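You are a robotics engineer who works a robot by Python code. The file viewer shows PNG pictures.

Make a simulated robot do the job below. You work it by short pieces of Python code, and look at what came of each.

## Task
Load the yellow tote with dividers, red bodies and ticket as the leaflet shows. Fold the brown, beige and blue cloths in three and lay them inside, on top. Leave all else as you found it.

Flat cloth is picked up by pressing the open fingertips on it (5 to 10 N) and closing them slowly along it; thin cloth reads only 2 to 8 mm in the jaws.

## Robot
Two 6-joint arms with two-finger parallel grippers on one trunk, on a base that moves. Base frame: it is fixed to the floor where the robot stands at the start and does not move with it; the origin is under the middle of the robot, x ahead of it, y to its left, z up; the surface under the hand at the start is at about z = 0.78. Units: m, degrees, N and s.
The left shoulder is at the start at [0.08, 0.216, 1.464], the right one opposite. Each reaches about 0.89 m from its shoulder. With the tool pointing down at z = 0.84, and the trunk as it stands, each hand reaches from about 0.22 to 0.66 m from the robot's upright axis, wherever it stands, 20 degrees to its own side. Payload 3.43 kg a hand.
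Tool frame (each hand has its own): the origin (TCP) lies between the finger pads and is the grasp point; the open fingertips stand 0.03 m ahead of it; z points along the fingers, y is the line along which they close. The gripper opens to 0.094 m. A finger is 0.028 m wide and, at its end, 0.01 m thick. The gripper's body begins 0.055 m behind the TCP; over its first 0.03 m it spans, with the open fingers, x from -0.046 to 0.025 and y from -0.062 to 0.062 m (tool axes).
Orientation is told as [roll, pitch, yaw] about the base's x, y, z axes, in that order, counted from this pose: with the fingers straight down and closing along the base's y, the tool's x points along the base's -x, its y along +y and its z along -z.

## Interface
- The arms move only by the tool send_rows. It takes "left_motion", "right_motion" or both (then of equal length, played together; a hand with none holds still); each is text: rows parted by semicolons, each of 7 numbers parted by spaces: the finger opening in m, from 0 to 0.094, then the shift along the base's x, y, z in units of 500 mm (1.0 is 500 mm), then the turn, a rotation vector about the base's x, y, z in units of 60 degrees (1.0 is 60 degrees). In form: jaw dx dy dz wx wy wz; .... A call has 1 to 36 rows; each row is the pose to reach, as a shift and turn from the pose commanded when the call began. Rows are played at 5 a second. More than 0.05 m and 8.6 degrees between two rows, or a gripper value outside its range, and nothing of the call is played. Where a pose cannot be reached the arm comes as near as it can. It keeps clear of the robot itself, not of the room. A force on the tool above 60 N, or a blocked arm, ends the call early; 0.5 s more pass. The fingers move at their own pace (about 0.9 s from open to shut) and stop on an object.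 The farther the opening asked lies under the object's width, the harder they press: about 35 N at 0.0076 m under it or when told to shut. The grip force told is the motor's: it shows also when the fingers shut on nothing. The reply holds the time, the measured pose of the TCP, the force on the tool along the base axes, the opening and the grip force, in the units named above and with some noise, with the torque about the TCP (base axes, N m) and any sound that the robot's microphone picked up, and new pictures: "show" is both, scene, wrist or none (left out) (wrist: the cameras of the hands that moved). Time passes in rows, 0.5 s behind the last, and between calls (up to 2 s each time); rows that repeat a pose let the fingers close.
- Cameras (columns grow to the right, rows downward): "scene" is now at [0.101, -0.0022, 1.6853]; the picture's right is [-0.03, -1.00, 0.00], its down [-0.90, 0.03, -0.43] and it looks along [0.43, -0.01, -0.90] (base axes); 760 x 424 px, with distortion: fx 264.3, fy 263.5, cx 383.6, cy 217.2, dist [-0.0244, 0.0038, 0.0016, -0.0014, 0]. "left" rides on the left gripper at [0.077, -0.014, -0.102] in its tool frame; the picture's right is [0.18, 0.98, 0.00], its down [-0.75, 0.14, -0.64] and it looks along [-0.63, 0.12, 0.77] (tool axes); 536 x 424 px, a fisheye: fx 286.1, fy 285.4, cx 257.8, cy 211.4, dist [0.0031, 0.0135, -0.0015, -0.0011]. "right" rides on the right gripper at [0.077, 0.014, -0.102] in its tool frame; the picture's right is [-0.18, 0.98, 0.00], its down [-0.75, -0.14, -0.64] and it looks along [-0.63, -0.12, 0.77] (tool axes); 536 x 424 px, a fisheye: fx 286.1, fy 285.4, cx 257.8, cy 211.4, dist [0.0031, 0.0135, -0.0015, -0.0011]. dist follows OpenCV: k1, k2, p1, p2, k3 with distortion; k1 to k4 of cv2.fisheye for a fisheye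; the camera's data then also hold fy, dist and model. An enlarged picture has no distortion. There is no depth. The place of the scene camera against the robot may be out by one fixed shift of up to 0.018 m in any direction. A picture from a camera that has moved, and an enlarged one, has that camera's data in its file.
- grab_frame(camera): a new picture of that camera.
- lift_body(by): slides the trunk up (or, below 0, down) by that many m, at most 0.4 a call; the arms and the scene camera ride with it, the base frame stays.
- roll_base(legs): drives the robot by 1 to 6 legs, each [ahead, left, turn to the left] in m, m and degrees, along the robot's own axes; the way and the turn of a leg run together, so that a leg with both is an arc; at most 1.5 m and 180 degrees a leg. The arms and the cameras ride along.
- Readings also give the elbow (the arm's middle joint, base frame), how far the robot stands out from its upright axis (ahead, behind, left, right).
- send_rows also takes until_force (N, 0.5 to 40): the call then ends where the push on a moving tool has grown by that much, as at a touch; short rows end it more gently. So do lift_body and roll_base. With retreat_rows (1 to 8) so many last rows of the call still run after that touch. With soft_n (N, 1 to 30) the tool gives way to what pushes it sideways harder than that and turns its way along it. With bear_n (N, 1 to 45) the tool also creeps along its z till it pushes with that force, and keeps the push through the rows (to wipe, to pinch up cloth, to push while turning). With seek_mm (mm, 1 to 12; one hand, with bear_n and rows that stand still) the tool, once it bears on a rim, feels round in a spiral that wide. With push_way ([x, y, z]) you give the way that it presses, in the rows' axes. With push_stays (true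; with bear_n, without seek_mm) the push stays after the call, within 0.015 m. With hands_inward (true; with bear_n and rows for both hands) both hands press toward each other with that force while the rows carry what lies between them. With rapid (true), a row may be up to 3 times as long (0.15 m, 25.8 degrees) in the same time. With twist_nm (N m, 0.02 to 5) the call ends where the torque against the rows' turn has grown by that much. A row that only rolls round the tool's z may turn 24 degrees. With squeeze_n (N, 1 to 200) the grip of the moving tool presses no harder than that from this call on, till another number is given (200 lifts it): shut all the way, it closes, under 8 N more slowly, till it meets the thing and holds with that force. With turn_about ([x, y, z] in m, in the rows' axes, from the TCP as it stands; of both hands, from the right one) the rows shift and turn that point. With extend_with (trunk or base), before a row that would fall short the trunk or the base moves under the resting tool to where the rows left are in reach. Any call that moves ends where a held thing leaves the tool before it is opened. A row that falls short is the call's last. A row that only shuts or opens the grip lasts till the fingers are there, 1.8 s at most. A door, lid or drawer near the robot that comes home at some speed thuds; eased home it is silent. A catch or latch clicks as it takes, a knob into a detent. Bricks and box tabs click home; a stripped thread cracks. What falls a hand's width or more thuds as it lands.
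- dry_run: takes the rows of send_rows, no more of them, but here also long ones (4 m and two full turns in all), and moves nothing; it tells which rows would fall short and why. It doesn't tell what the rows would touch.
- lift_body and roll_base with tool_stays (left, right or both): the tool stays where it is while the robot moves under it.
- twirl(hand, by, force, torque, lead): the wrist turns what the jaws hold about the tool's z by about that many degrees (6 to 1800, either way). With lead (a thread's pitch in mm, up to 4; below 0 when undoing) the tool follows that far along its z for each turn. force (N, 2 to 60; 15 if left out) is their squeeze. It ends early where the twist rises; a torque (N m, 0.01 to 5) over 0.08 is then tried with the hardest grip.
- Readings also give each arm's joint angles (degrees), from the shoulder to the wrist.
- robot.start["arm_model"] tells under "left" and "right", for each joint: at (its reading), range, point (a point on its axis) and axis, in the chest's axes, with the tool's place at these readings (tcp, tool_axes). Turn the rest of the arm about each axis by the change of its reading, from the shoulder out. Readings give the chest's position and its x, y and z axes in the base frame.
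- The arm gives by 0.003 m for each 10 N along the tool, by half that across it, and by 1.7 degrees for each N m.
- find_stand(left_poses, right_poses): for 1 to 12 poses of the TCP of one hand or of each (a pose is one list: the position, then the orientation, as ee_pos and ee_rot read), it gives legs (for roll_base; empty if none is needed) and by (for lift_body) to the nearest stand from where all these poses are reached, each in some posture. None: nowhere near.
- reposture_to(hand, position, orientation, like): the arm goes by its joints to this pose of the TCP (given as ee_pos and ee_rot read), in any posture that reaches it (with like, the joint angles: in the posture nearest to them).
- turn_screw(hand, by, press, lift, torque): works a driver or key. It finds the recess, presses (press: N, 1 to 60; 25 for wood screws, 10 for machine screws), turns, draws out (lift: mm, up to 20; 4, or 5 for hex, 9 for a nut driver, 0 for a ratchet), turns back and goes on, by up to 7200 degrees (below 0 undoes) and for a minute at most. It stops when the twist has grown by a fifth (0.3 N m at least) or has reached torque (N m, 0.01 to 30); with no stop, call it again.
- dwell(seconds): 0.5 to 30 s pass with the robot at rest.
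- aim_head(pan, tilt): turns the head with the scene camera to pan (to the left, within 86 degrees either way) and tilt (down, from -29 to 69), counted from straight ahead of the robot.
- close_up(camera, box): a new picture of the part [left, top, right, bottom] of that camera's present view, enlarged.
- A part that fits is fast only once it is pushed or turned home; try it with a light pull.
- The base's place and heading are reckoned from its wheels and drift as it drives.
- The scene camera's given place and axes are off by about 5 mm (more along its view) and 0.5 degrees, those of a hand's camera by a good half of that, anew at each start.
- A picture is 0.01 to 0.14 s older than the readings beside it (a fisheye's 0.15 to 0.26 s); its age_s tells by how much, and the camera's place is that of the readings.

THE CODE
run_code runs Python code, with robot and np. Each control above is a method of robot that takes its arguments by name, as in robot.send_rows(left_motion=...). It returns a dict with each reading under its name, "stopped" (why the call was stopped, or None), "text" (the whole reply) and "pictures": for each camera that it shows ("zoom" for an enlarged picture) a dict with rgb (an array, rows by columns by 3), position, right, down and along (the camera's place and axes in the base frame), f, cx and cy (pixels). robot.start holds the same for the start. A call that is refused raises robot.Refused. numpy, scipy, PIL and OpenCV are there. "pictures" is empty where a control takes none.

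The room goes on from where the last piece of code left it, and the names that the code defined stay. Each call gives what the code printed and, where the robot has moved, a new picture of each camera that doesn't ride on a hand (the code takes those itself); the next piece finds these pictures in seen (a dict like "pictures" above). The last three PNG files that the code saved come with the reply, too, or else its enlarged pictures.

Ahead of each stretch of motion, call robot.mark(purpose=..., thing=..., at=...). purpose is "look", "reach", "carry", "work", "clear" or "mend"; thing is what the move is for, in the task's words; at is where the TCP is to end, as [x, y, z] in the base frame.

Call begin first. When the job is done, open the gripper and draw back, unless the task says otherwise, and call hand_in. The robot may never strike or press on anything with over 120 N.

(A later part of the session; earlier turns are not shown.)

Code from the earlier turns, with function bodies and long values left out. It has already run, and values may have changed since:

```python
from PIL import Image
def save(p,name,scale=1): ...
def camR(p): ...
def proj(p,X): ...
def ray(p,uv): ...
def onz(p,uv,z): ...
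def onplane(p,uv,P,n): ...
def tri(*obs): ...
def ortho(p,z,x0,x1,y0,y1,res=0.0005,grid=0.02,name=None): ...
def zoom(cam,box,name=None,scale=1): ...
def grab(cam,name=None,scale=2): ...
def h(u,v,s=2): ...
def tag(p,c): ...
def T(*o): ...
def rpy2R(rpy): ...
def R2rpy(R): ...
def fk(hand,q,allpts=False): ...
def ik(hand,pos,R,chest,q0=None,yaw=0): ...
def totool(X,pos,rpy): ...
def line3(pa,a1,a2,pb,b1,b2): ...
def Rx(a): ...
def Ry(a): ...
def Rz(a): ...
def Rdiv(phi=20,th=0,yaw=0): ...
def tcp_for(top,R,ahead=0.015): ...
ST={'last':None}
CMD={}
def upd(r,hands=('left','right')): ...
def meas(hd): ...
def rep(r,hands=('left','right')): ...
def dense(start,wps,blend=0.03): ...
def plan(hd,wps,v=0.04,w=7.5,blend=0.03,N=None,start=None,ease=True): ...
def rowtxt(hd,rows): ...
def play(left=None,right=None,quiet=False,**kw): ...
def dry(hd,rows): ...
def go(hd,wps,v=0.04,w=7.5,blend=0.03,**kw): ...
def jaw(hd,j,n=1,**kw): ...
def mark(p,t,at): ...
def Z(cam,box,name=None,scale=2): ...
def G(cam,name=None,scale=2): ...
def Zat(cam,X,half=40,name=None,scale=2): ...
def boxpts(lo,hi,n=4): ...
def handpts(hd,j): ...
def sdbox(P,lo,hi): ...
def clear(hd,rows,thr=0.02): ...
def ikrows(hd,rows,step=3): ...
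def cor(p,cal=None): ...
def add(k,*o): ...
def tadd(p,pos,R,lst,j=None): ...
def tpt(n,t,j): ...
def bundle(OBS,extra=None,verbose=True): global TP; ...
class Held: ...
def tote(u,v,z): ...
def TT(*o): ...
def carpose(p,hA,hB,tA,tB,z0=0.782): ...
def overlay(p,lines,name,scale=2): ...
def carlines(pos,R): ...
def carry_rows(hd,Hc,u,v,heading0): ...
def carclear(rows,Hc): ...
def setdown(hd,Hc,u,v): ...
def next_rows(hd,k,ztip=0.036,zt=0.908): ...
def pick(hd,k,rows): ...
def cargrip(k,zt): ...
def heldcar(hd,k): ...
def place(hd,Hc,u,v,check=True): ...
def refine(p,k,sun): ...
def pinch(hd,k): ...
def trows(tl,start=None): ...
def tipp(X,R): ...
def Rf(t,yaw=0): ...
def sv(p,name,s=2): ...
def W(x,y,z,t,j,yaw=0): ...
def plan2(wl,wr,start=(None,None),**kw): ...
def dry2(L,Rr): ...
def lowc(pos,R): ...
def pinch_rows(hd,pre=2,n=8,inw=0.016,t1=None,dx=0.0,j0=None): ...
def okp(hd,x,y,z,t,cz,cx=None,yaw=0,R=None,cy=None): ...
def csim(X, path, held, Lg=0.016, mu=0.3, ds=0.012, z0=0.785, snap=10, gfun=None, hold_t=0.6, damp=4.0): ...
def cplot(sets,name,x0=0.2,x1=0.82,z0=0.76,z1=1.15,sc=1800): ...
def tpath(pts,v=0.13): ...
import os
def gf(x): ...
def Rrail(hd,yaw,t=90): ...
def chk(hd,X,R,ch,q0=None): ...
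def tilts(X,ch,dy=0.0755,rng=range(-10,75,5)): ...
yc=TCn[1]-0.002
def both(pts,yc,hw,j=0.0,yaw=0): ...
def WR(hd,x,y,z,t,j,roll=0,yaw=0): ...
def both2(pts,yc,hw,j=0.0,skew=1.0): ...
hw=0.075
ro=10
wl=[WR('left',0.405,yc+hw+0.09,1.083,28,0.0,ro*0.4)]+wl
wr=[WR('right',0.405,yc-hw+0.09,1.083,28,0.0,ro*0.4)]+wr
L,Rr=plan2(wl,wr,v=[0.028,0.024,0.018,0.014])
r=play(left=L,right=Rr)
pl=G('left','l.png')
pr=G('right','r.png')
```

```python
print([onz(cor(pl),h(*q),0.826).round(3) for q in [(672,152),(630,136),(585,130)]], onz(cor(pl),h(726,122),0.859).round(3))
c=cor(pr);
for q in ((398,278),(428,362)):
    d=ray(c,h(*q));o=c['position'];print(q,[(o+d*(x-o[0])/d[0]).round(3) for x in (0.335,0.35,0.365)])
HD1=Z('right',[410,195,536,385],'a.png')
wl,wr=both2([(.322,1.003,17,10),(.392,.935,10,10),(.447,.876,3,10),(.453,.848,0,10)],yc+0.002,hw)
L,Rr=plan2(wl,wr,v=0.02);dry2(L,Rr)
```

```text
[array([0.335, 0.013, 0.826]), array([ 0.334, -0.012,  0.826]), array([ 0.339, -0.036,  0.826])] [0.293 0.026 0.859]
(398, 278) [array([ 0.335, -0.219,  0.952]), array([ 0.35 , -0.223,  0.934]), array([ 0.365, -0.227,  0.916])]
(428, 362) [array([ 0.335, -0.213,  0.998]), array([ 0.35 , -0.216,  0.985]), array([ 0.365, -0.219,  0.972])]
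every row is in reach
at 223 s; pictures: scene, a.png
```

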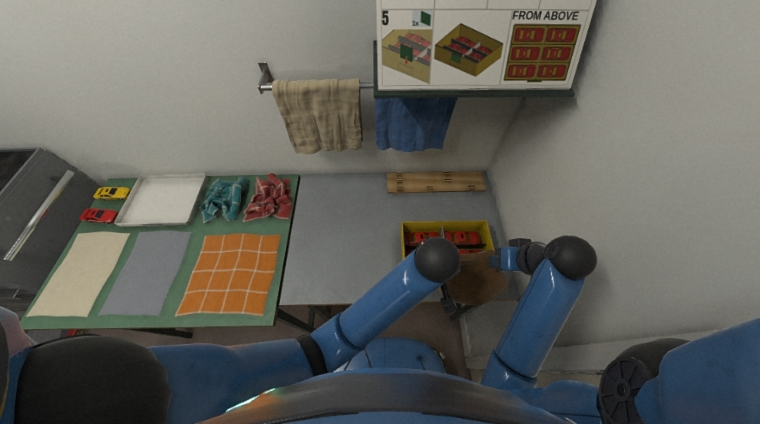

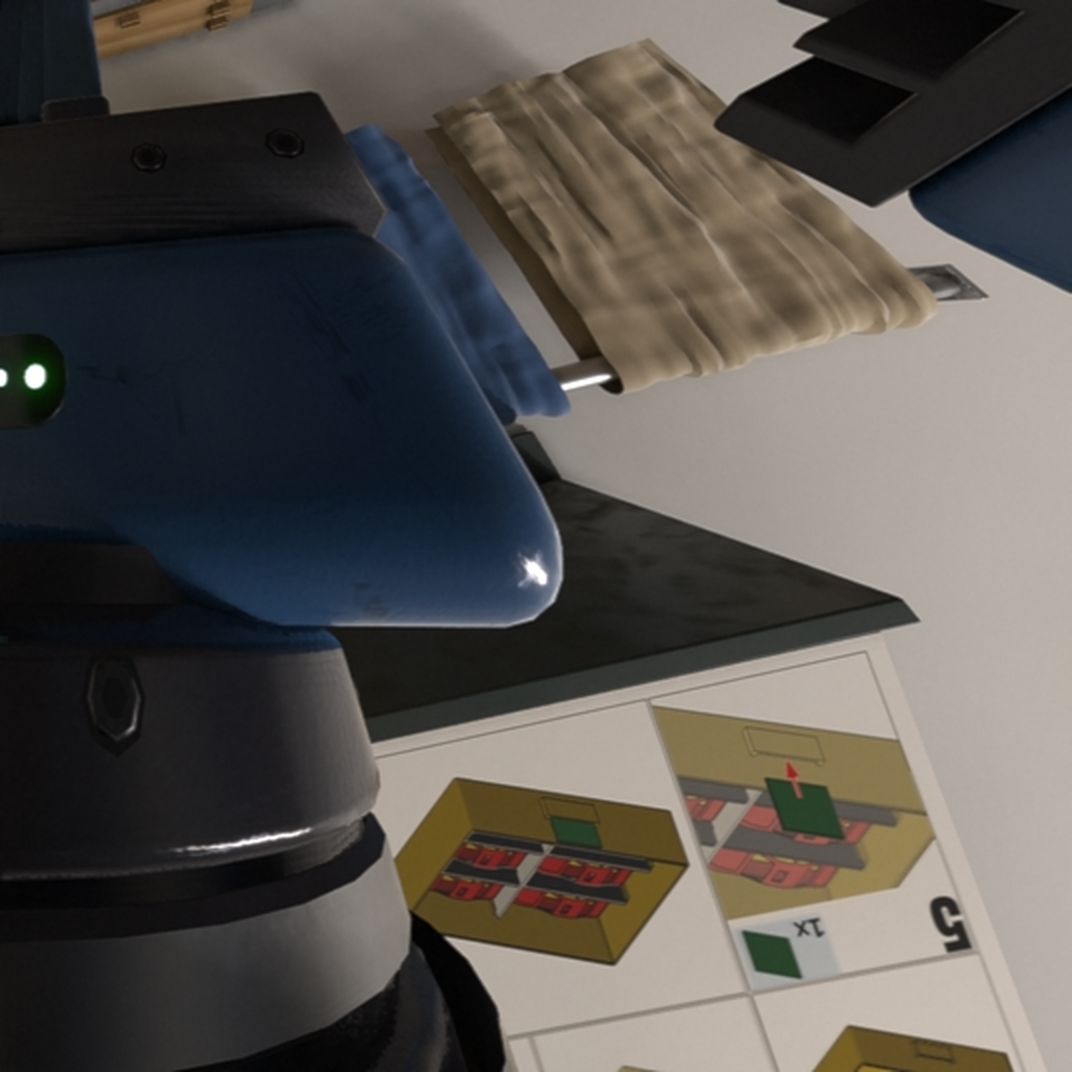

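```python
wl,wr=both2([(.322,1.003,17,10),(.392,.935,10,10),(.447,.876,3,10),(.453,.850,0,10)],yc-0.001,hw)
L,Rr=plan2(wl,wr,v=0.02)
mark('carry','brown cloth',L[-1][0])
r=play(left=L,right=Rr)
pl=G('left','l.png');pr=G('right','r.png');Sk=Z('scene',[380,190,530,330],'c.png');
```

```text
t 225.7 stopped: None | base [-0.041, 0.0919, -0.2] chest z 1.4399
  left [0.4514, -0.0309, 0.8792] [-10.1, -0.1, 0.1] F [2.6, 0.3, 1.0] T [-0.1, 0.37, -0.09] w 0.0022 35.1 q [-36.2, 26.2, 0.0, 61.4, 8.2, -81.6, 35.8]
  right [0.4543, -0.1912, 0.8796] [9.7, 0.0, 0.0] F [-0.7, -0.9, 0.3] T [0.06, -0.03, -0.15] w 0.0025 34.9 q [13.6, 11.4, 0.0, 83.5, 9.5, -97.1, -12.8]
  > left joints allow a turn about the tool's z of: [200.0, -130.0]
  > right joints allow a turn about the tool's z of: [180.0, -160.0]
  > stops so far: 1
at 226 s; pictures: scene, l.png, r.png, c.png
```

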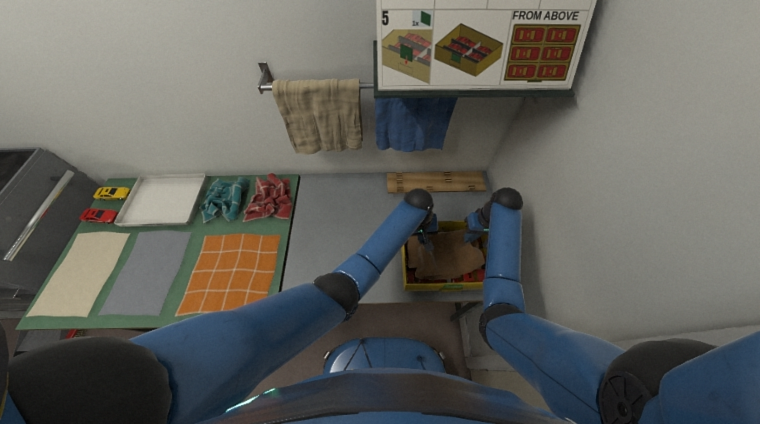

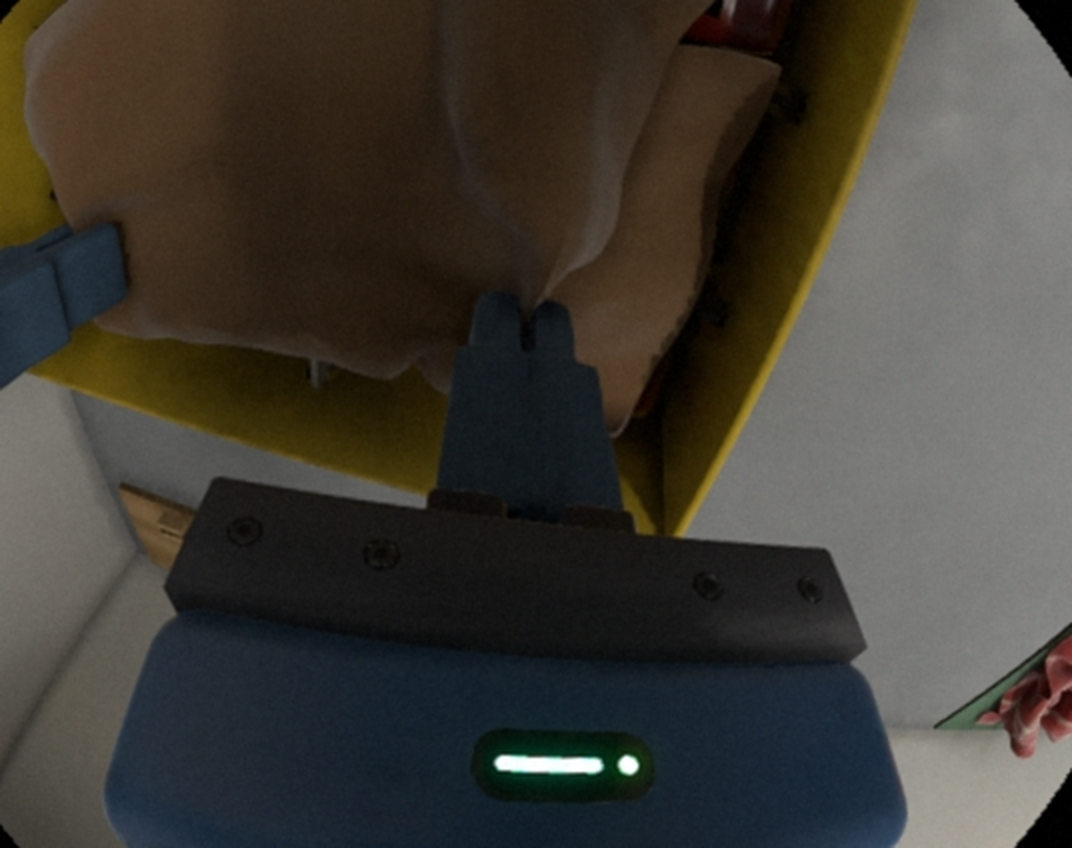

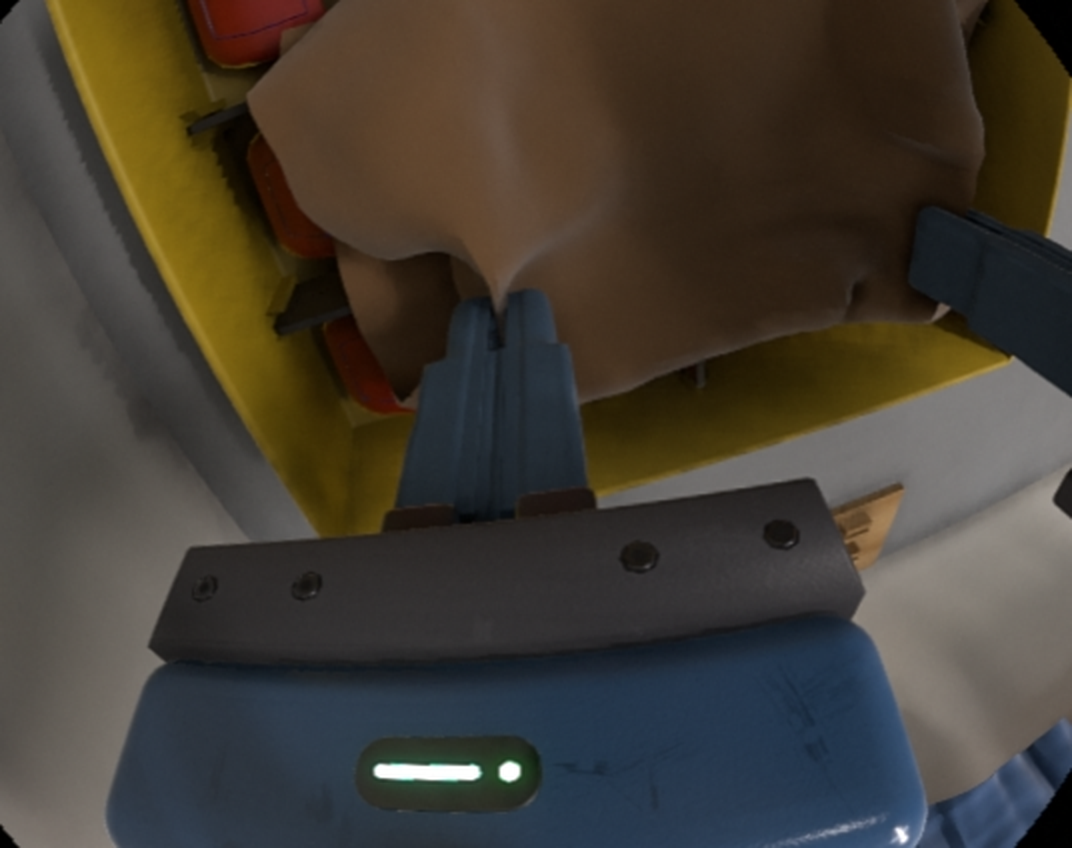

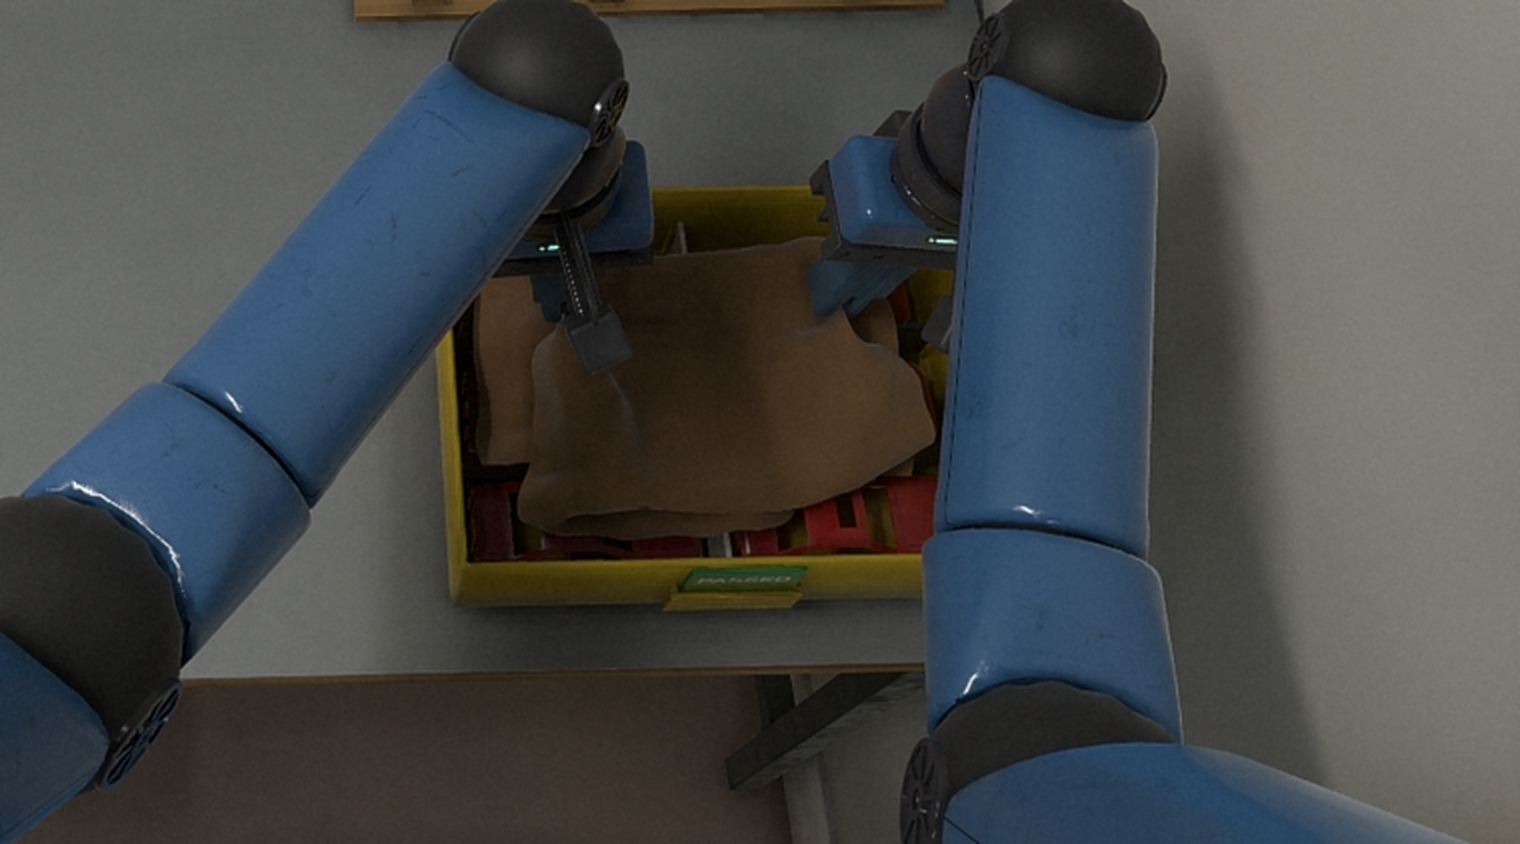

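```python
Sk=Z('scene',[402,225,492,290],'a.png');Z('left',[230,0,420,230],'b.png');Z('right',[90,0,290,220],'c.png');
```

```text
at 226 s; pictures: a.png, b.png, c.png
```

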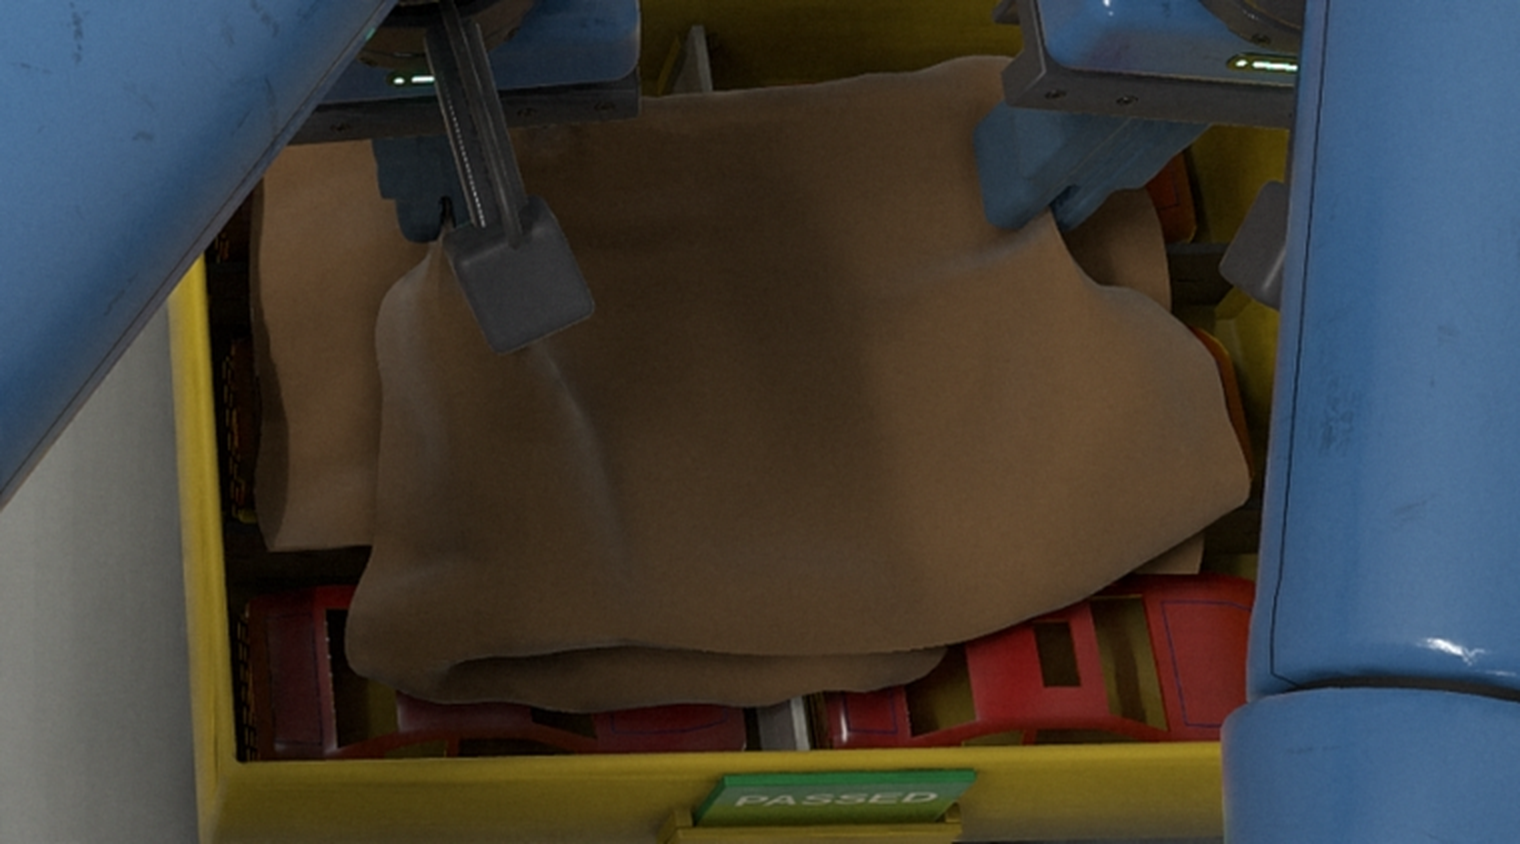

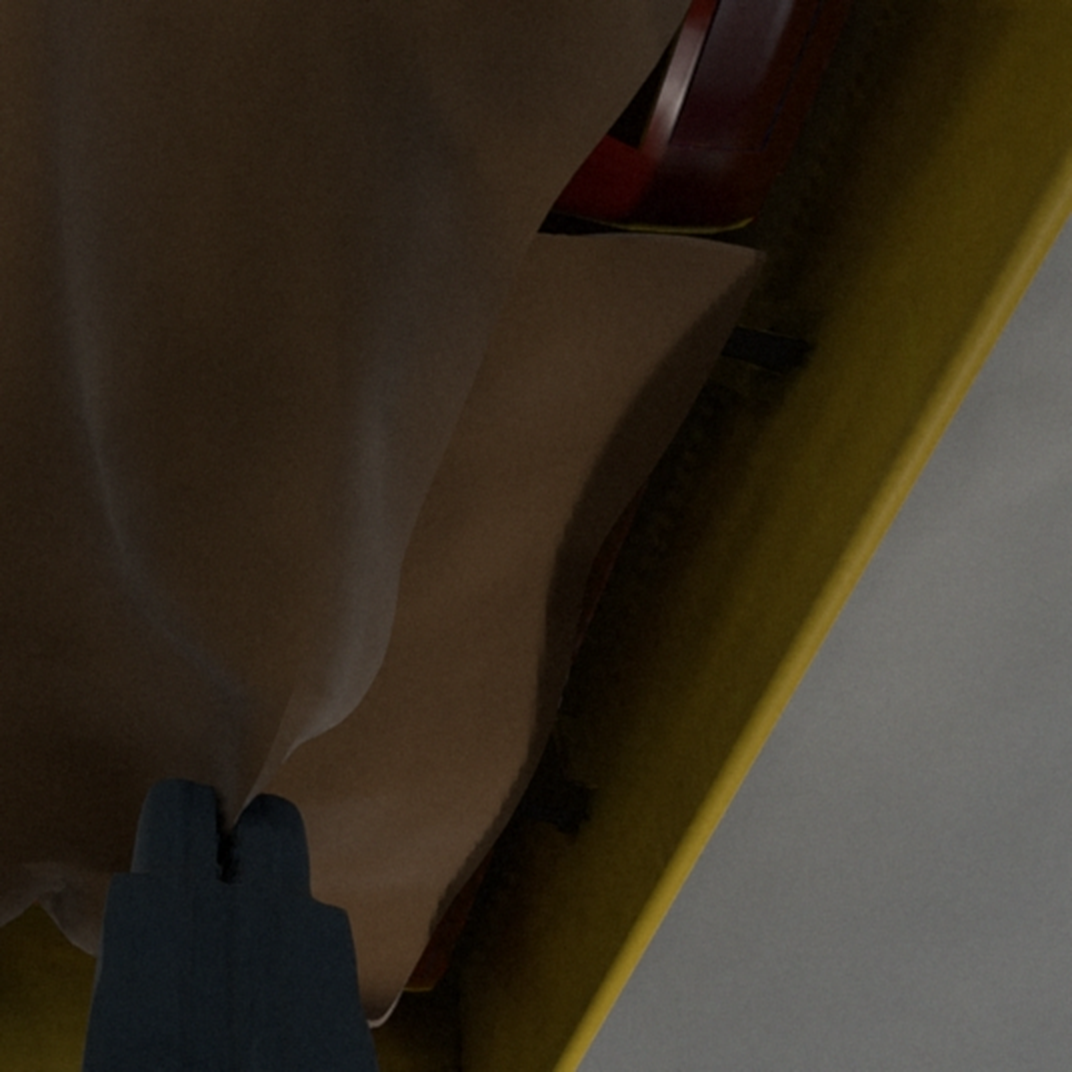

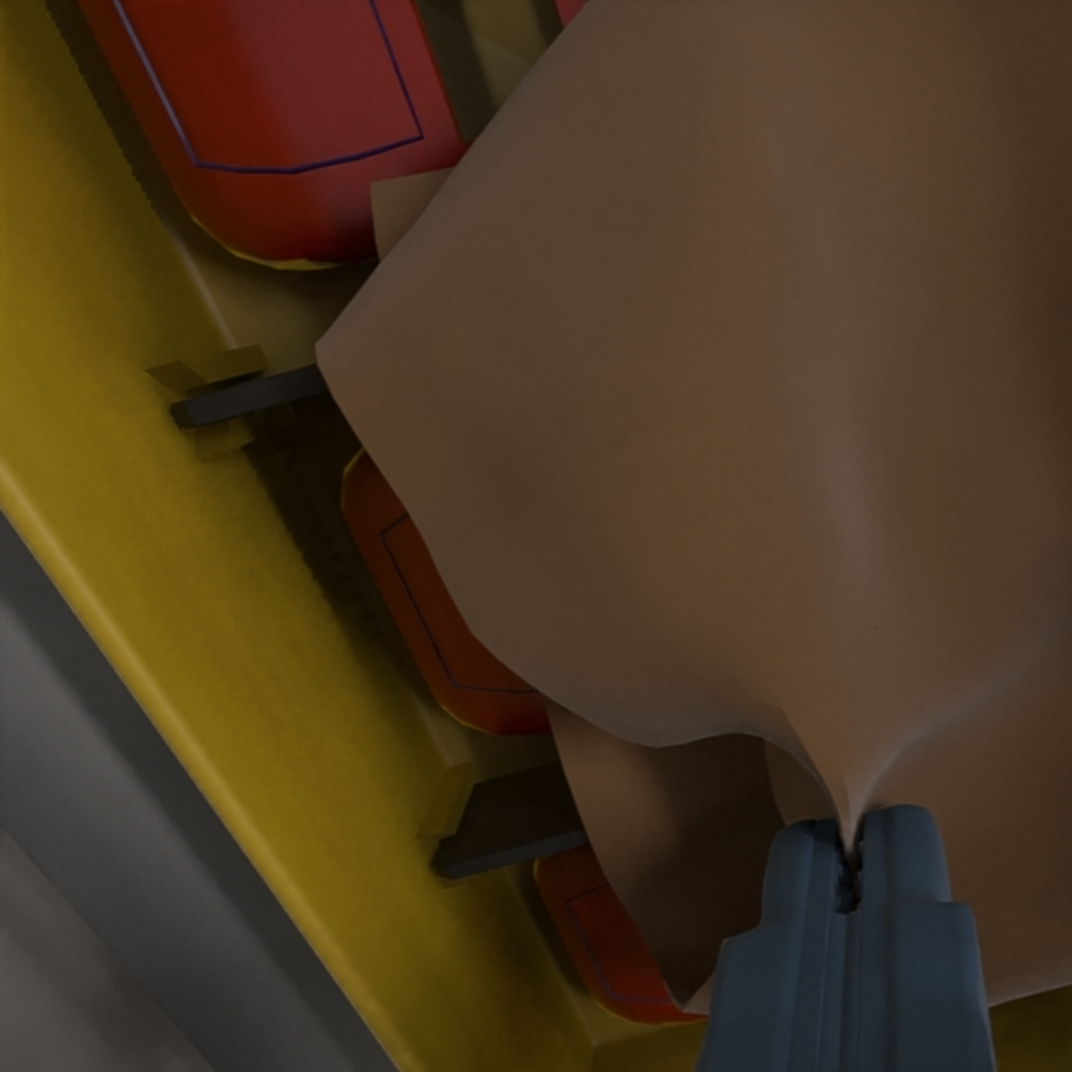

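```python
def path2(pts,hw,j=0.0):
    # pts: (x,yc,z,tilt,roll[,hw[,jaw]])
    wl=[];wr=[]
    for p in pts:
        x,y,z,t,ro=p[:5];w=p[5] if len(p)>5 else hw;jj=p[6] if len(p)>6 else j
        wl.append(WR('left',x,y+w,z,t,jj,ro));wr.append(WR('right',x,y-w,z,t,jj,ro))
    return wl,wr
def dryok(L,Rr):
    r=robot.dry_run(left_motion=rowtxt('left',L[:36]),right_motion=rowtxt('right',Rr[:36]));print(len(L),r['text']);return r['text'].startswith('every')
yb=0.21
wl,wr=path2([(.43,yc,.93,10,10),(.42,yc+.005,1.07,27,8),(.47,yc+.16,1.08,30,4),(.57,yb-.02,1.04,28,0),(.595,yb,.985,24,0),(.51,yb,.895,8,0),(.42,yb,.80,0,0)],hw)
L,Rr=plan2(wl,wr,v=[.025,.03,.036,.036,.025,.024,.022],blend=0.04)
if dryok(L,Rr):
    mark('mend','brown cloth',L[-1][0])
    r=play(left=L,right=Rr)
    pl=G('left','l.png');pr=G('right','r.png');Sk=Z('scene',[270,170,450,330],'c.png');
```

```text
32 every row is in reach
t 232.5 stopped: None | base [-0.041, 0.0919, -0.2] chest z 1.4399
  left [0.4202, 0.2899, 0.8298] [-0.5, -0.3, 0.1] F [1.8, 0.1, -0.7] T [-0.12, 0.16, -0.02] w 0.0022 35.6 q [-2.2, 3.8, 0.0, 84.6, 0.5, -88.0, 2.6]
  right [0.4197, 0.1399, 0.8298] [-0.3, 0.0, 0.2] F [0.8, -2.3, -1.1] T [0.33, -0.05, -0.04] w 0.0025 35.0 q [-35.1, 18.8, 0.0, 64.5, -0.2, -83.5, 34.6]
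  > left joints allow a turn about the tool's z of: [170.0, -170.0]
  > right joints allow a turn about the tool's z of: [130.0, -200.0]
  > stops so far: 1
at 233 s; pictures: scene, l.png, r.png, c.png
```

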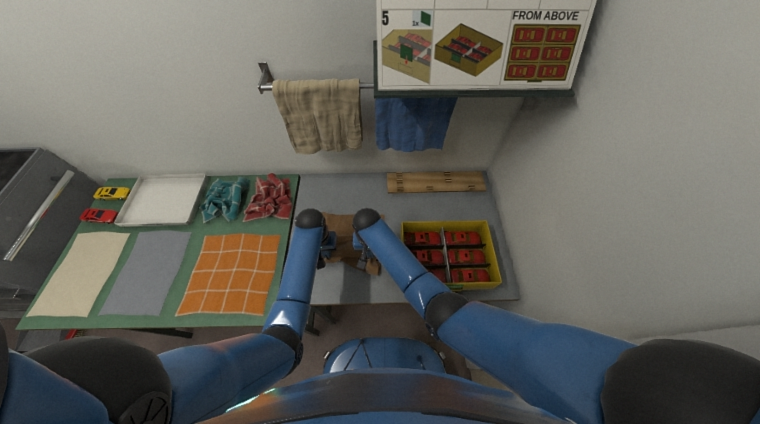

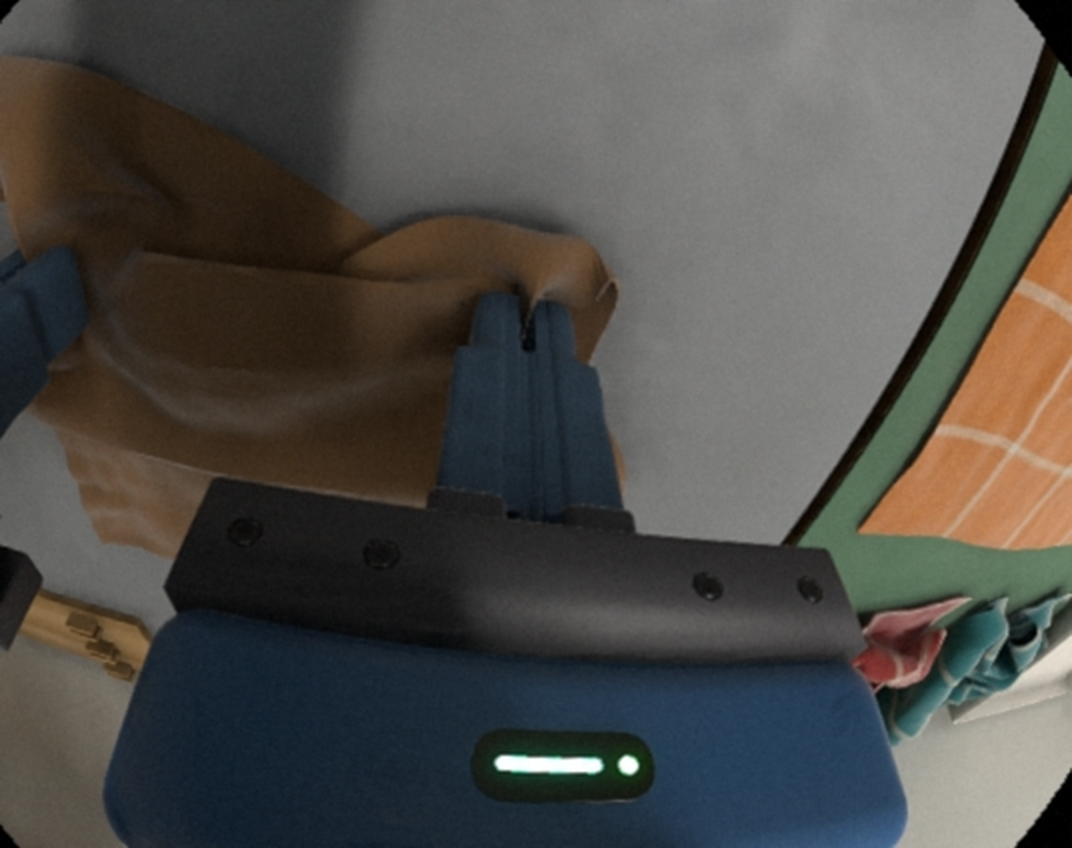

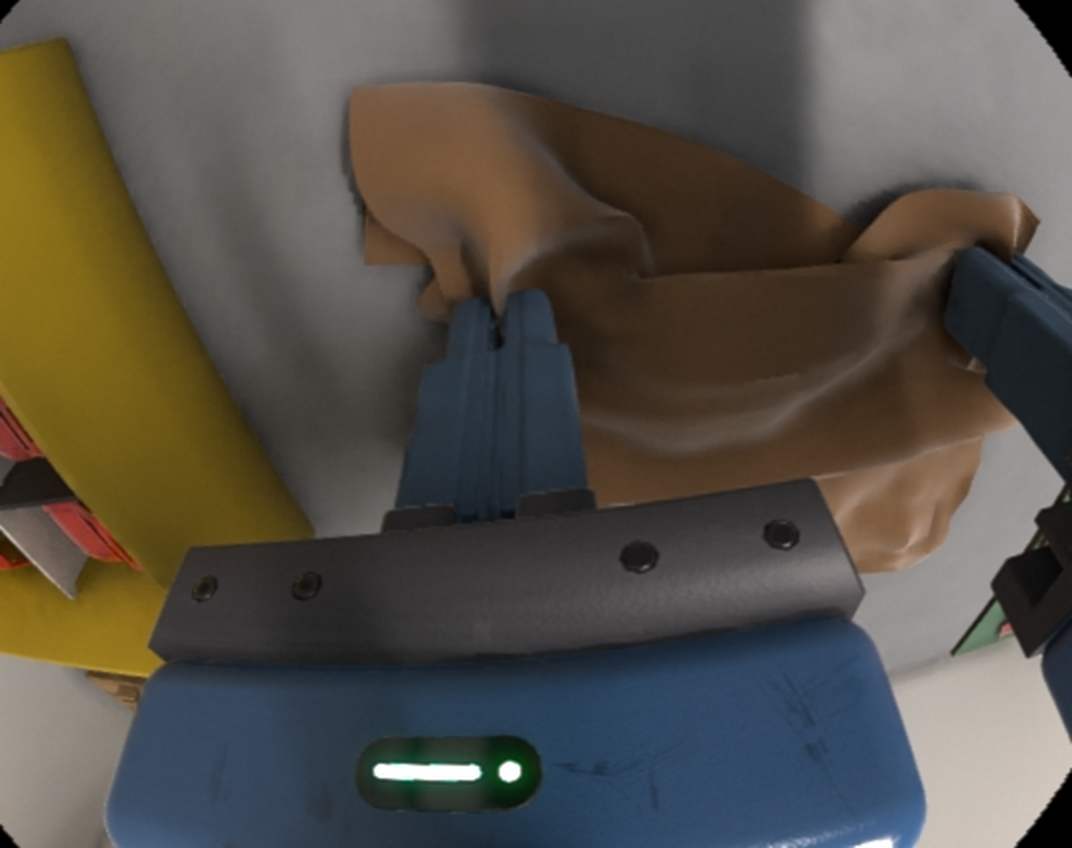

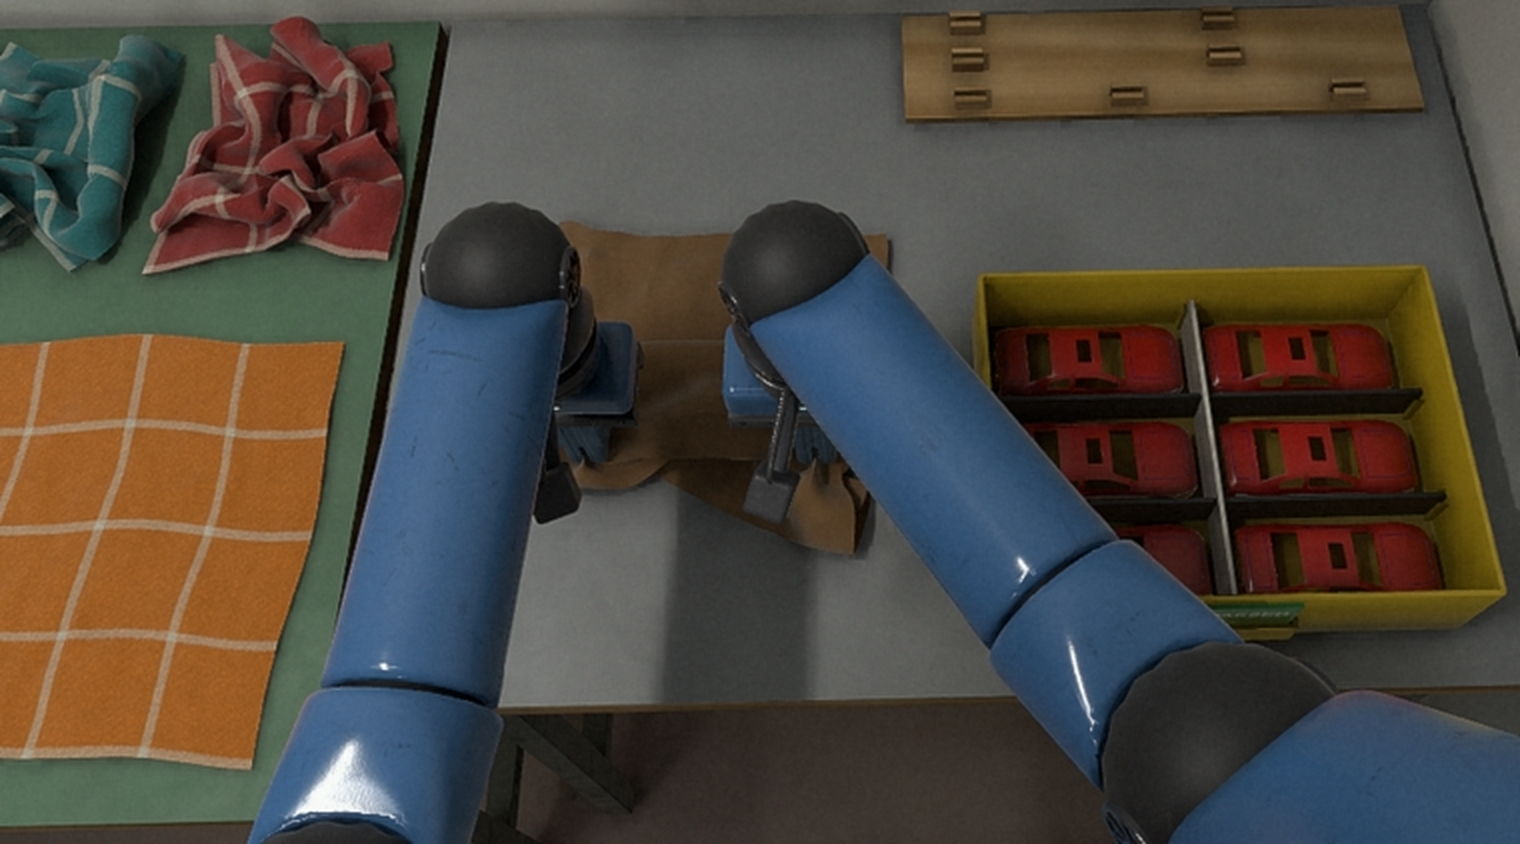

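```python
print([onz(cor(Sk),h(*q),0.787).round(3) for q in [(572,222),(650,236),(886,236)]])
mark('mend','brown cloth',[0.55,0.30,0.87])
L=[[CMD['left'][0],CMD['left'][1],0.036]]*3;Rr=[[CMD['right'][0],CMD['right'][1],0.036]]*3
wl,wr=path2([(.425,yb,.845,2,0,0.078,0.036),(.49,yb-.005,.86,7,0,0.088,0.036),(.55,yb-.008,.835,11,0,0.092,0.036)],hw)
L2,R2_=plan2(wl,wr,start=(L[-1],Rr[-1]),v=0.026)
r=play(left=L+L2,right=Rr+R2_)
pl=G('left','l.png');pr=G('right','r.png');Sk=Z('scene',[270,170,450,330],'c.png');
```

```text
[array([0.599, 0.325, 0.787]), array([0.587, 0.267, 0.787]), array([0.587, 0.095, 0.787])]
t 235.8 stopped: None | base [-0.041, 0.0918, -0.2] chest z 1.4399
  left [0.5444, 0.2987, 0.864] [-0.2, -11.0, 0.1] F [3.0, 0.3, 1.5] T [0.03, 0.32, 0.01] w 0.0362 0.1 q [-0.8, 17.9, 0.0, 71.3, 0.0, -78.3, 1.1]
  right [0.5447, 0.1144, 0.8654] [-0.2, -10.9, 0.3] F [-2.8, -0.3, -1.2] T [0.01, -0.55, -0.12] w 0.0356 0.1 q [-27.3, 30.1, 0.0, 52.4, -5.3, -72.9, 27.9]
  > left joints allow a turn about the tool's z of: [170.0, -170.0]
  > right joints allow a turn about the tool's z of: [140.0, -200.0]
  > stops so far: 1
at 236 s; pictures: scene, l.png, r.png, c.png
```

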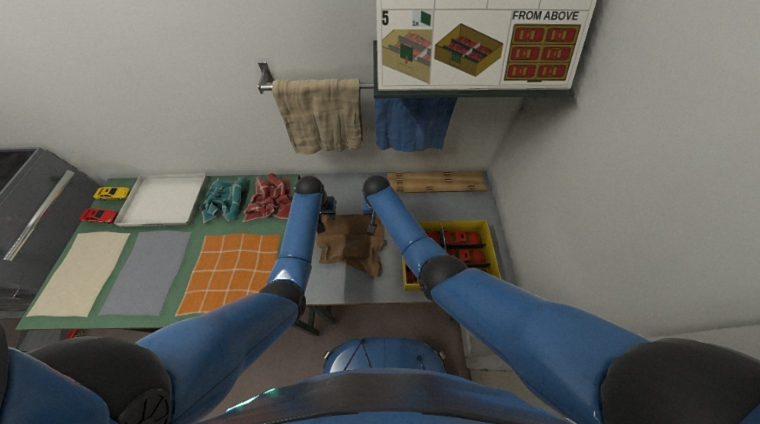

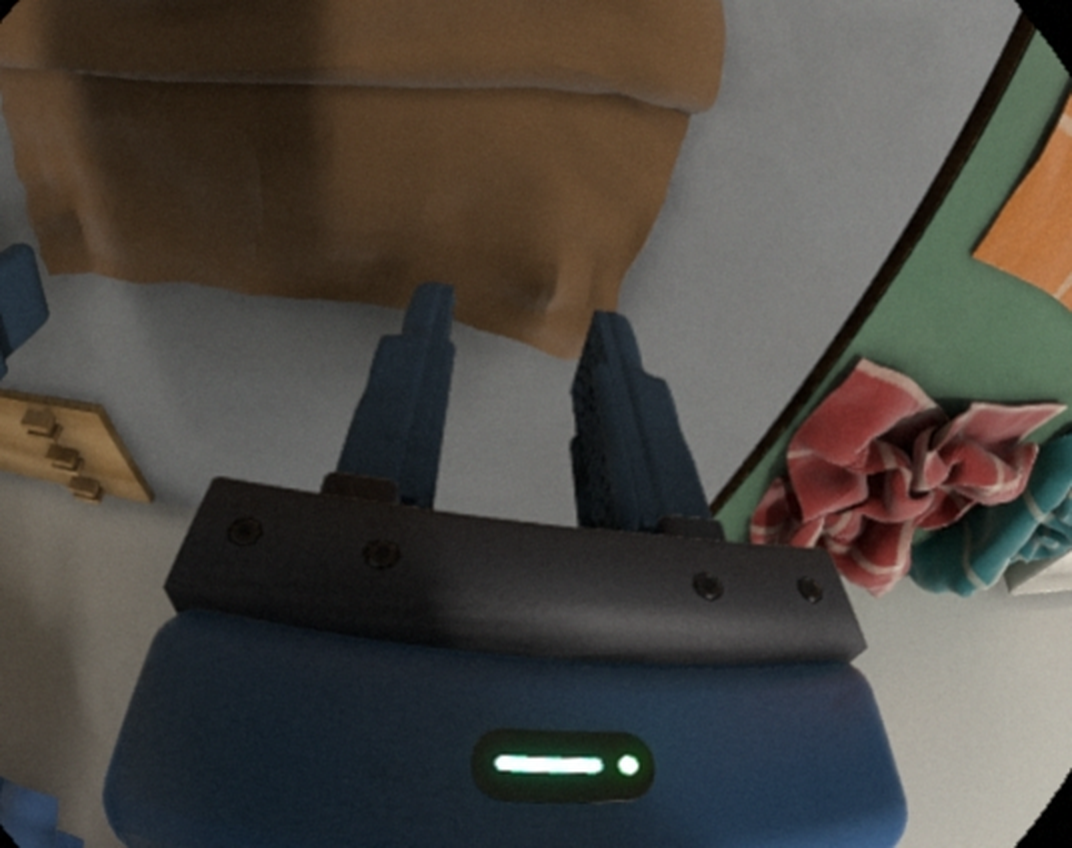

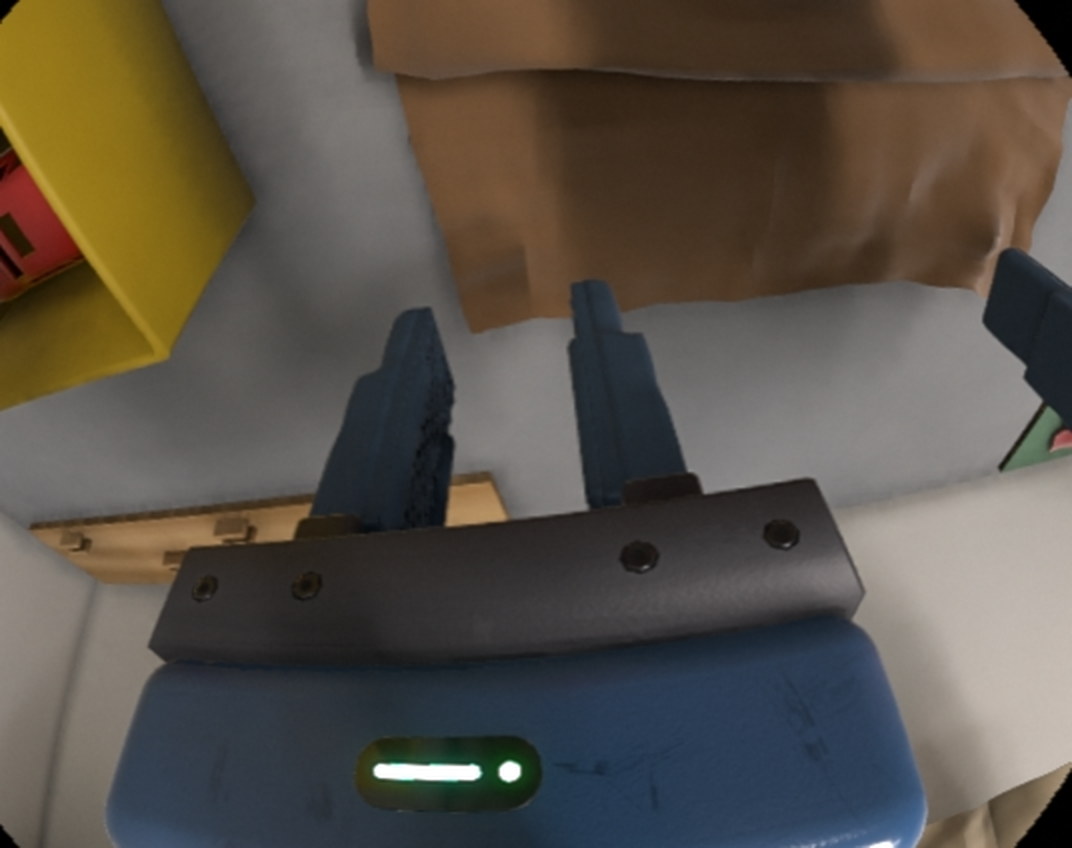

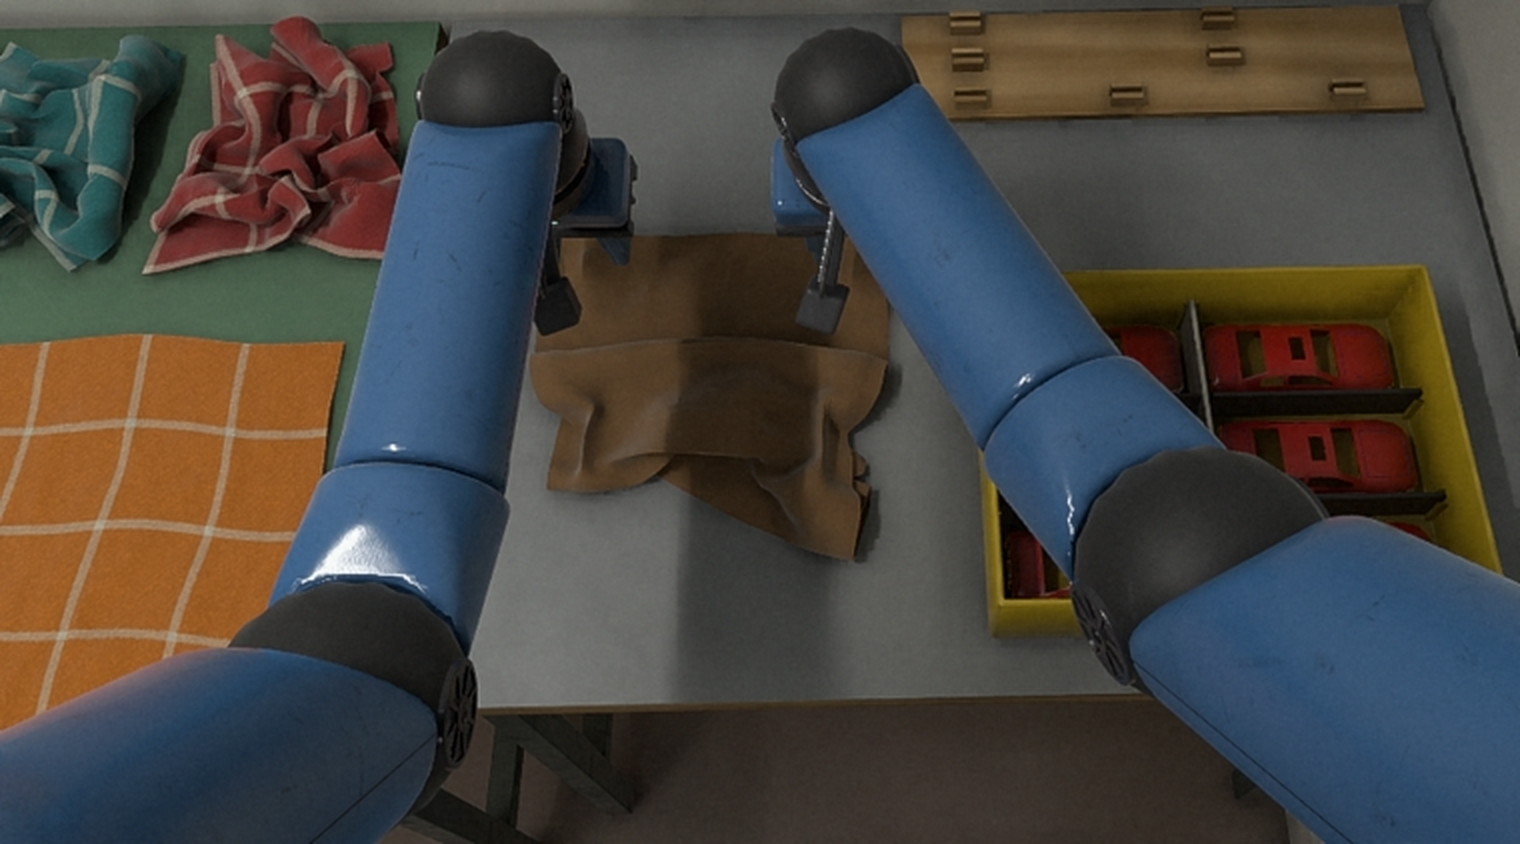

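```python
def side2(pl,pr,z,x0,x1,yl0,yr0,wy=0.14,res=0.0003):
    a=ortho(cor(pl),z,x0,x1,yl0-wy/2,yl0+wy/2,res,0.02,'t1.png');b=ortho(cor(pr),z,x0,x1,yr0-wy/2,yr0+wy/2,res,0.02,'t2.png')
    I=Image.new('RGB',(a.shape[1]*2+10,a.shape[0]));I.paste(Image.open('t1.png'),(0,0));I.paste(Image.open('t2.png'),(a.shape[1]+10,0));I.save('c.png');os.remove('t1.png');os.remove('t2.png')
pl=G('left');pr=G('right');side2(pl,pr,0.786,0.47,0.63,0.30,0.12)
ch=ST['last']['chest position']
for x,z in ((.48,1.275),(.44,1.275),(.40,1.22),(.37,1.17),(.35,1.15),(.5,.97),(.66,.80)): print(x,z,tilts((x,0.22,z),ch,0.078,range(0,115,5)))
```

```text
0.48 1.275 (95, 110)
0.44 1.275 (105, 110)
0.4 1.22 (95, 110)
0.37 1.17 (85, 110)
0.35 1.15 (85, 110)
0.5 0.97 (0, 110)
0.66 0.8 None
at 236 s; pictures: c.png
```

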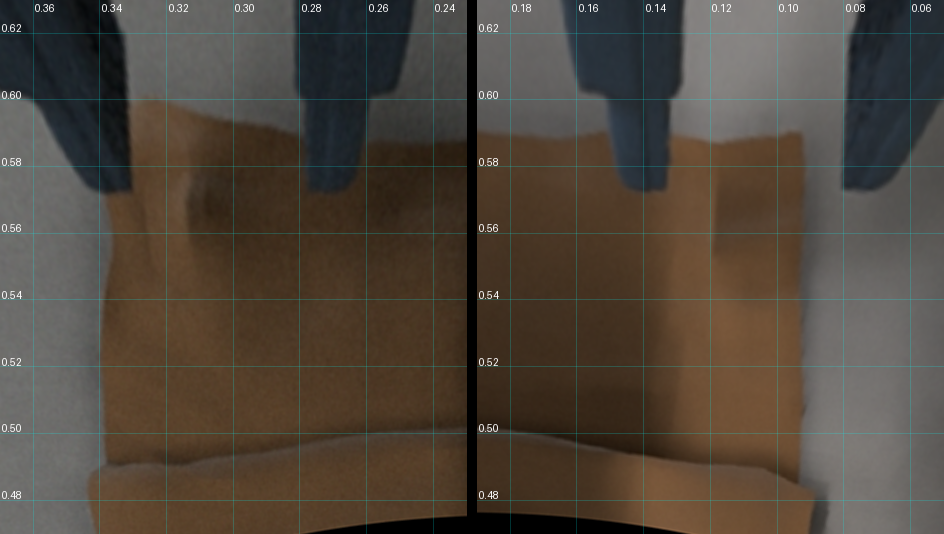

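```python
L,Rr=plan2([W(0.574,0.309,0.790,13,0.036)],[W(0.574,0.120,0.790,13,0.036)],v=0.02)
if dryok(L,Rr):
    mark('mend','brown cloth',[0.567,0.293,0.813])
    r=play(left=L,right=Rr)
    r=play(left=pinch_rows('left',4,n=7,inw=0.015),right=pinch_rows('right',4,n=7,inw=0.015),bear_n=8,push_way=[0,0,-1],squeeze_n=30)
    Z('left',[150,100,350,240],'a.png');Z('right',[160,100,360,240],'b.png')
```

```text
4 every row is in reach
t 237.1 stopped: None | base [-0.041, 0.0919, -0.2] chest z 1.4403
  left [0.5672, 0.3142, 0.8192] [-0.2, -13.1, 0.1] F [0.3, -0.9, 2.6] T [0.06, 0.04, -0.02] w 0.0362 0.2 q [1.1, 23.1, 0.0, 54.8, 0.4, -64.8, -0.9]
  right [0.566, 0.1246, 0.8216] [-0.2, -13.1, 0.2] F [-1.2, -1.7, -2.4] T [0.27, -0.27, -0.02] w 0.0356 0.1 q [-27.7, 46.0, 0.0, 13.3, -8.3, -48.0, 32.1]
  > left joints allow a turn about the tool's z of: [170.0, -170.0]
  > right joints allow a turn about the tool's z of: [140.0, -200.0]
  > stops so far: 1
t 237.7 stopped: None | base [-0.041, 0.0918, -0.2] chest z 1.4403
  left [0.5679, 0.3142, 0.8167] [-0.2, -13.1, 0.1] F [0.5, -0.5, 1.3] T [0.04, 0.03, 0.04] w 0.0362 0.0 q [1.1, 23.4, 0.0, 54.0, 0.4, -64.2, -0.9]
  right [0.5654, 0.1237, 0.8201] [-0.3, -13.0, 0.2] F [-1.0, -1.4, -2.1] T [0.25, -0.26, -0.05] w 0.0356 0.1 q [-27.6, 45.5, 0.0, 14.1, -8.2, -48.4, 32.0]
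  > right hand out of reach, approached as far as the arm can: row 1 (row 1: the arm is stretched; short by 0.0 m and 0.0 degrees)
  > left joints allow a turn about the tool's z of: [170.0, -170.0]
  > right joints allow a turn about the tool's z of: [0.0, 0.0]
  > stops so far: 1
at 238 s; pictures: scene, a.png, b.png
```

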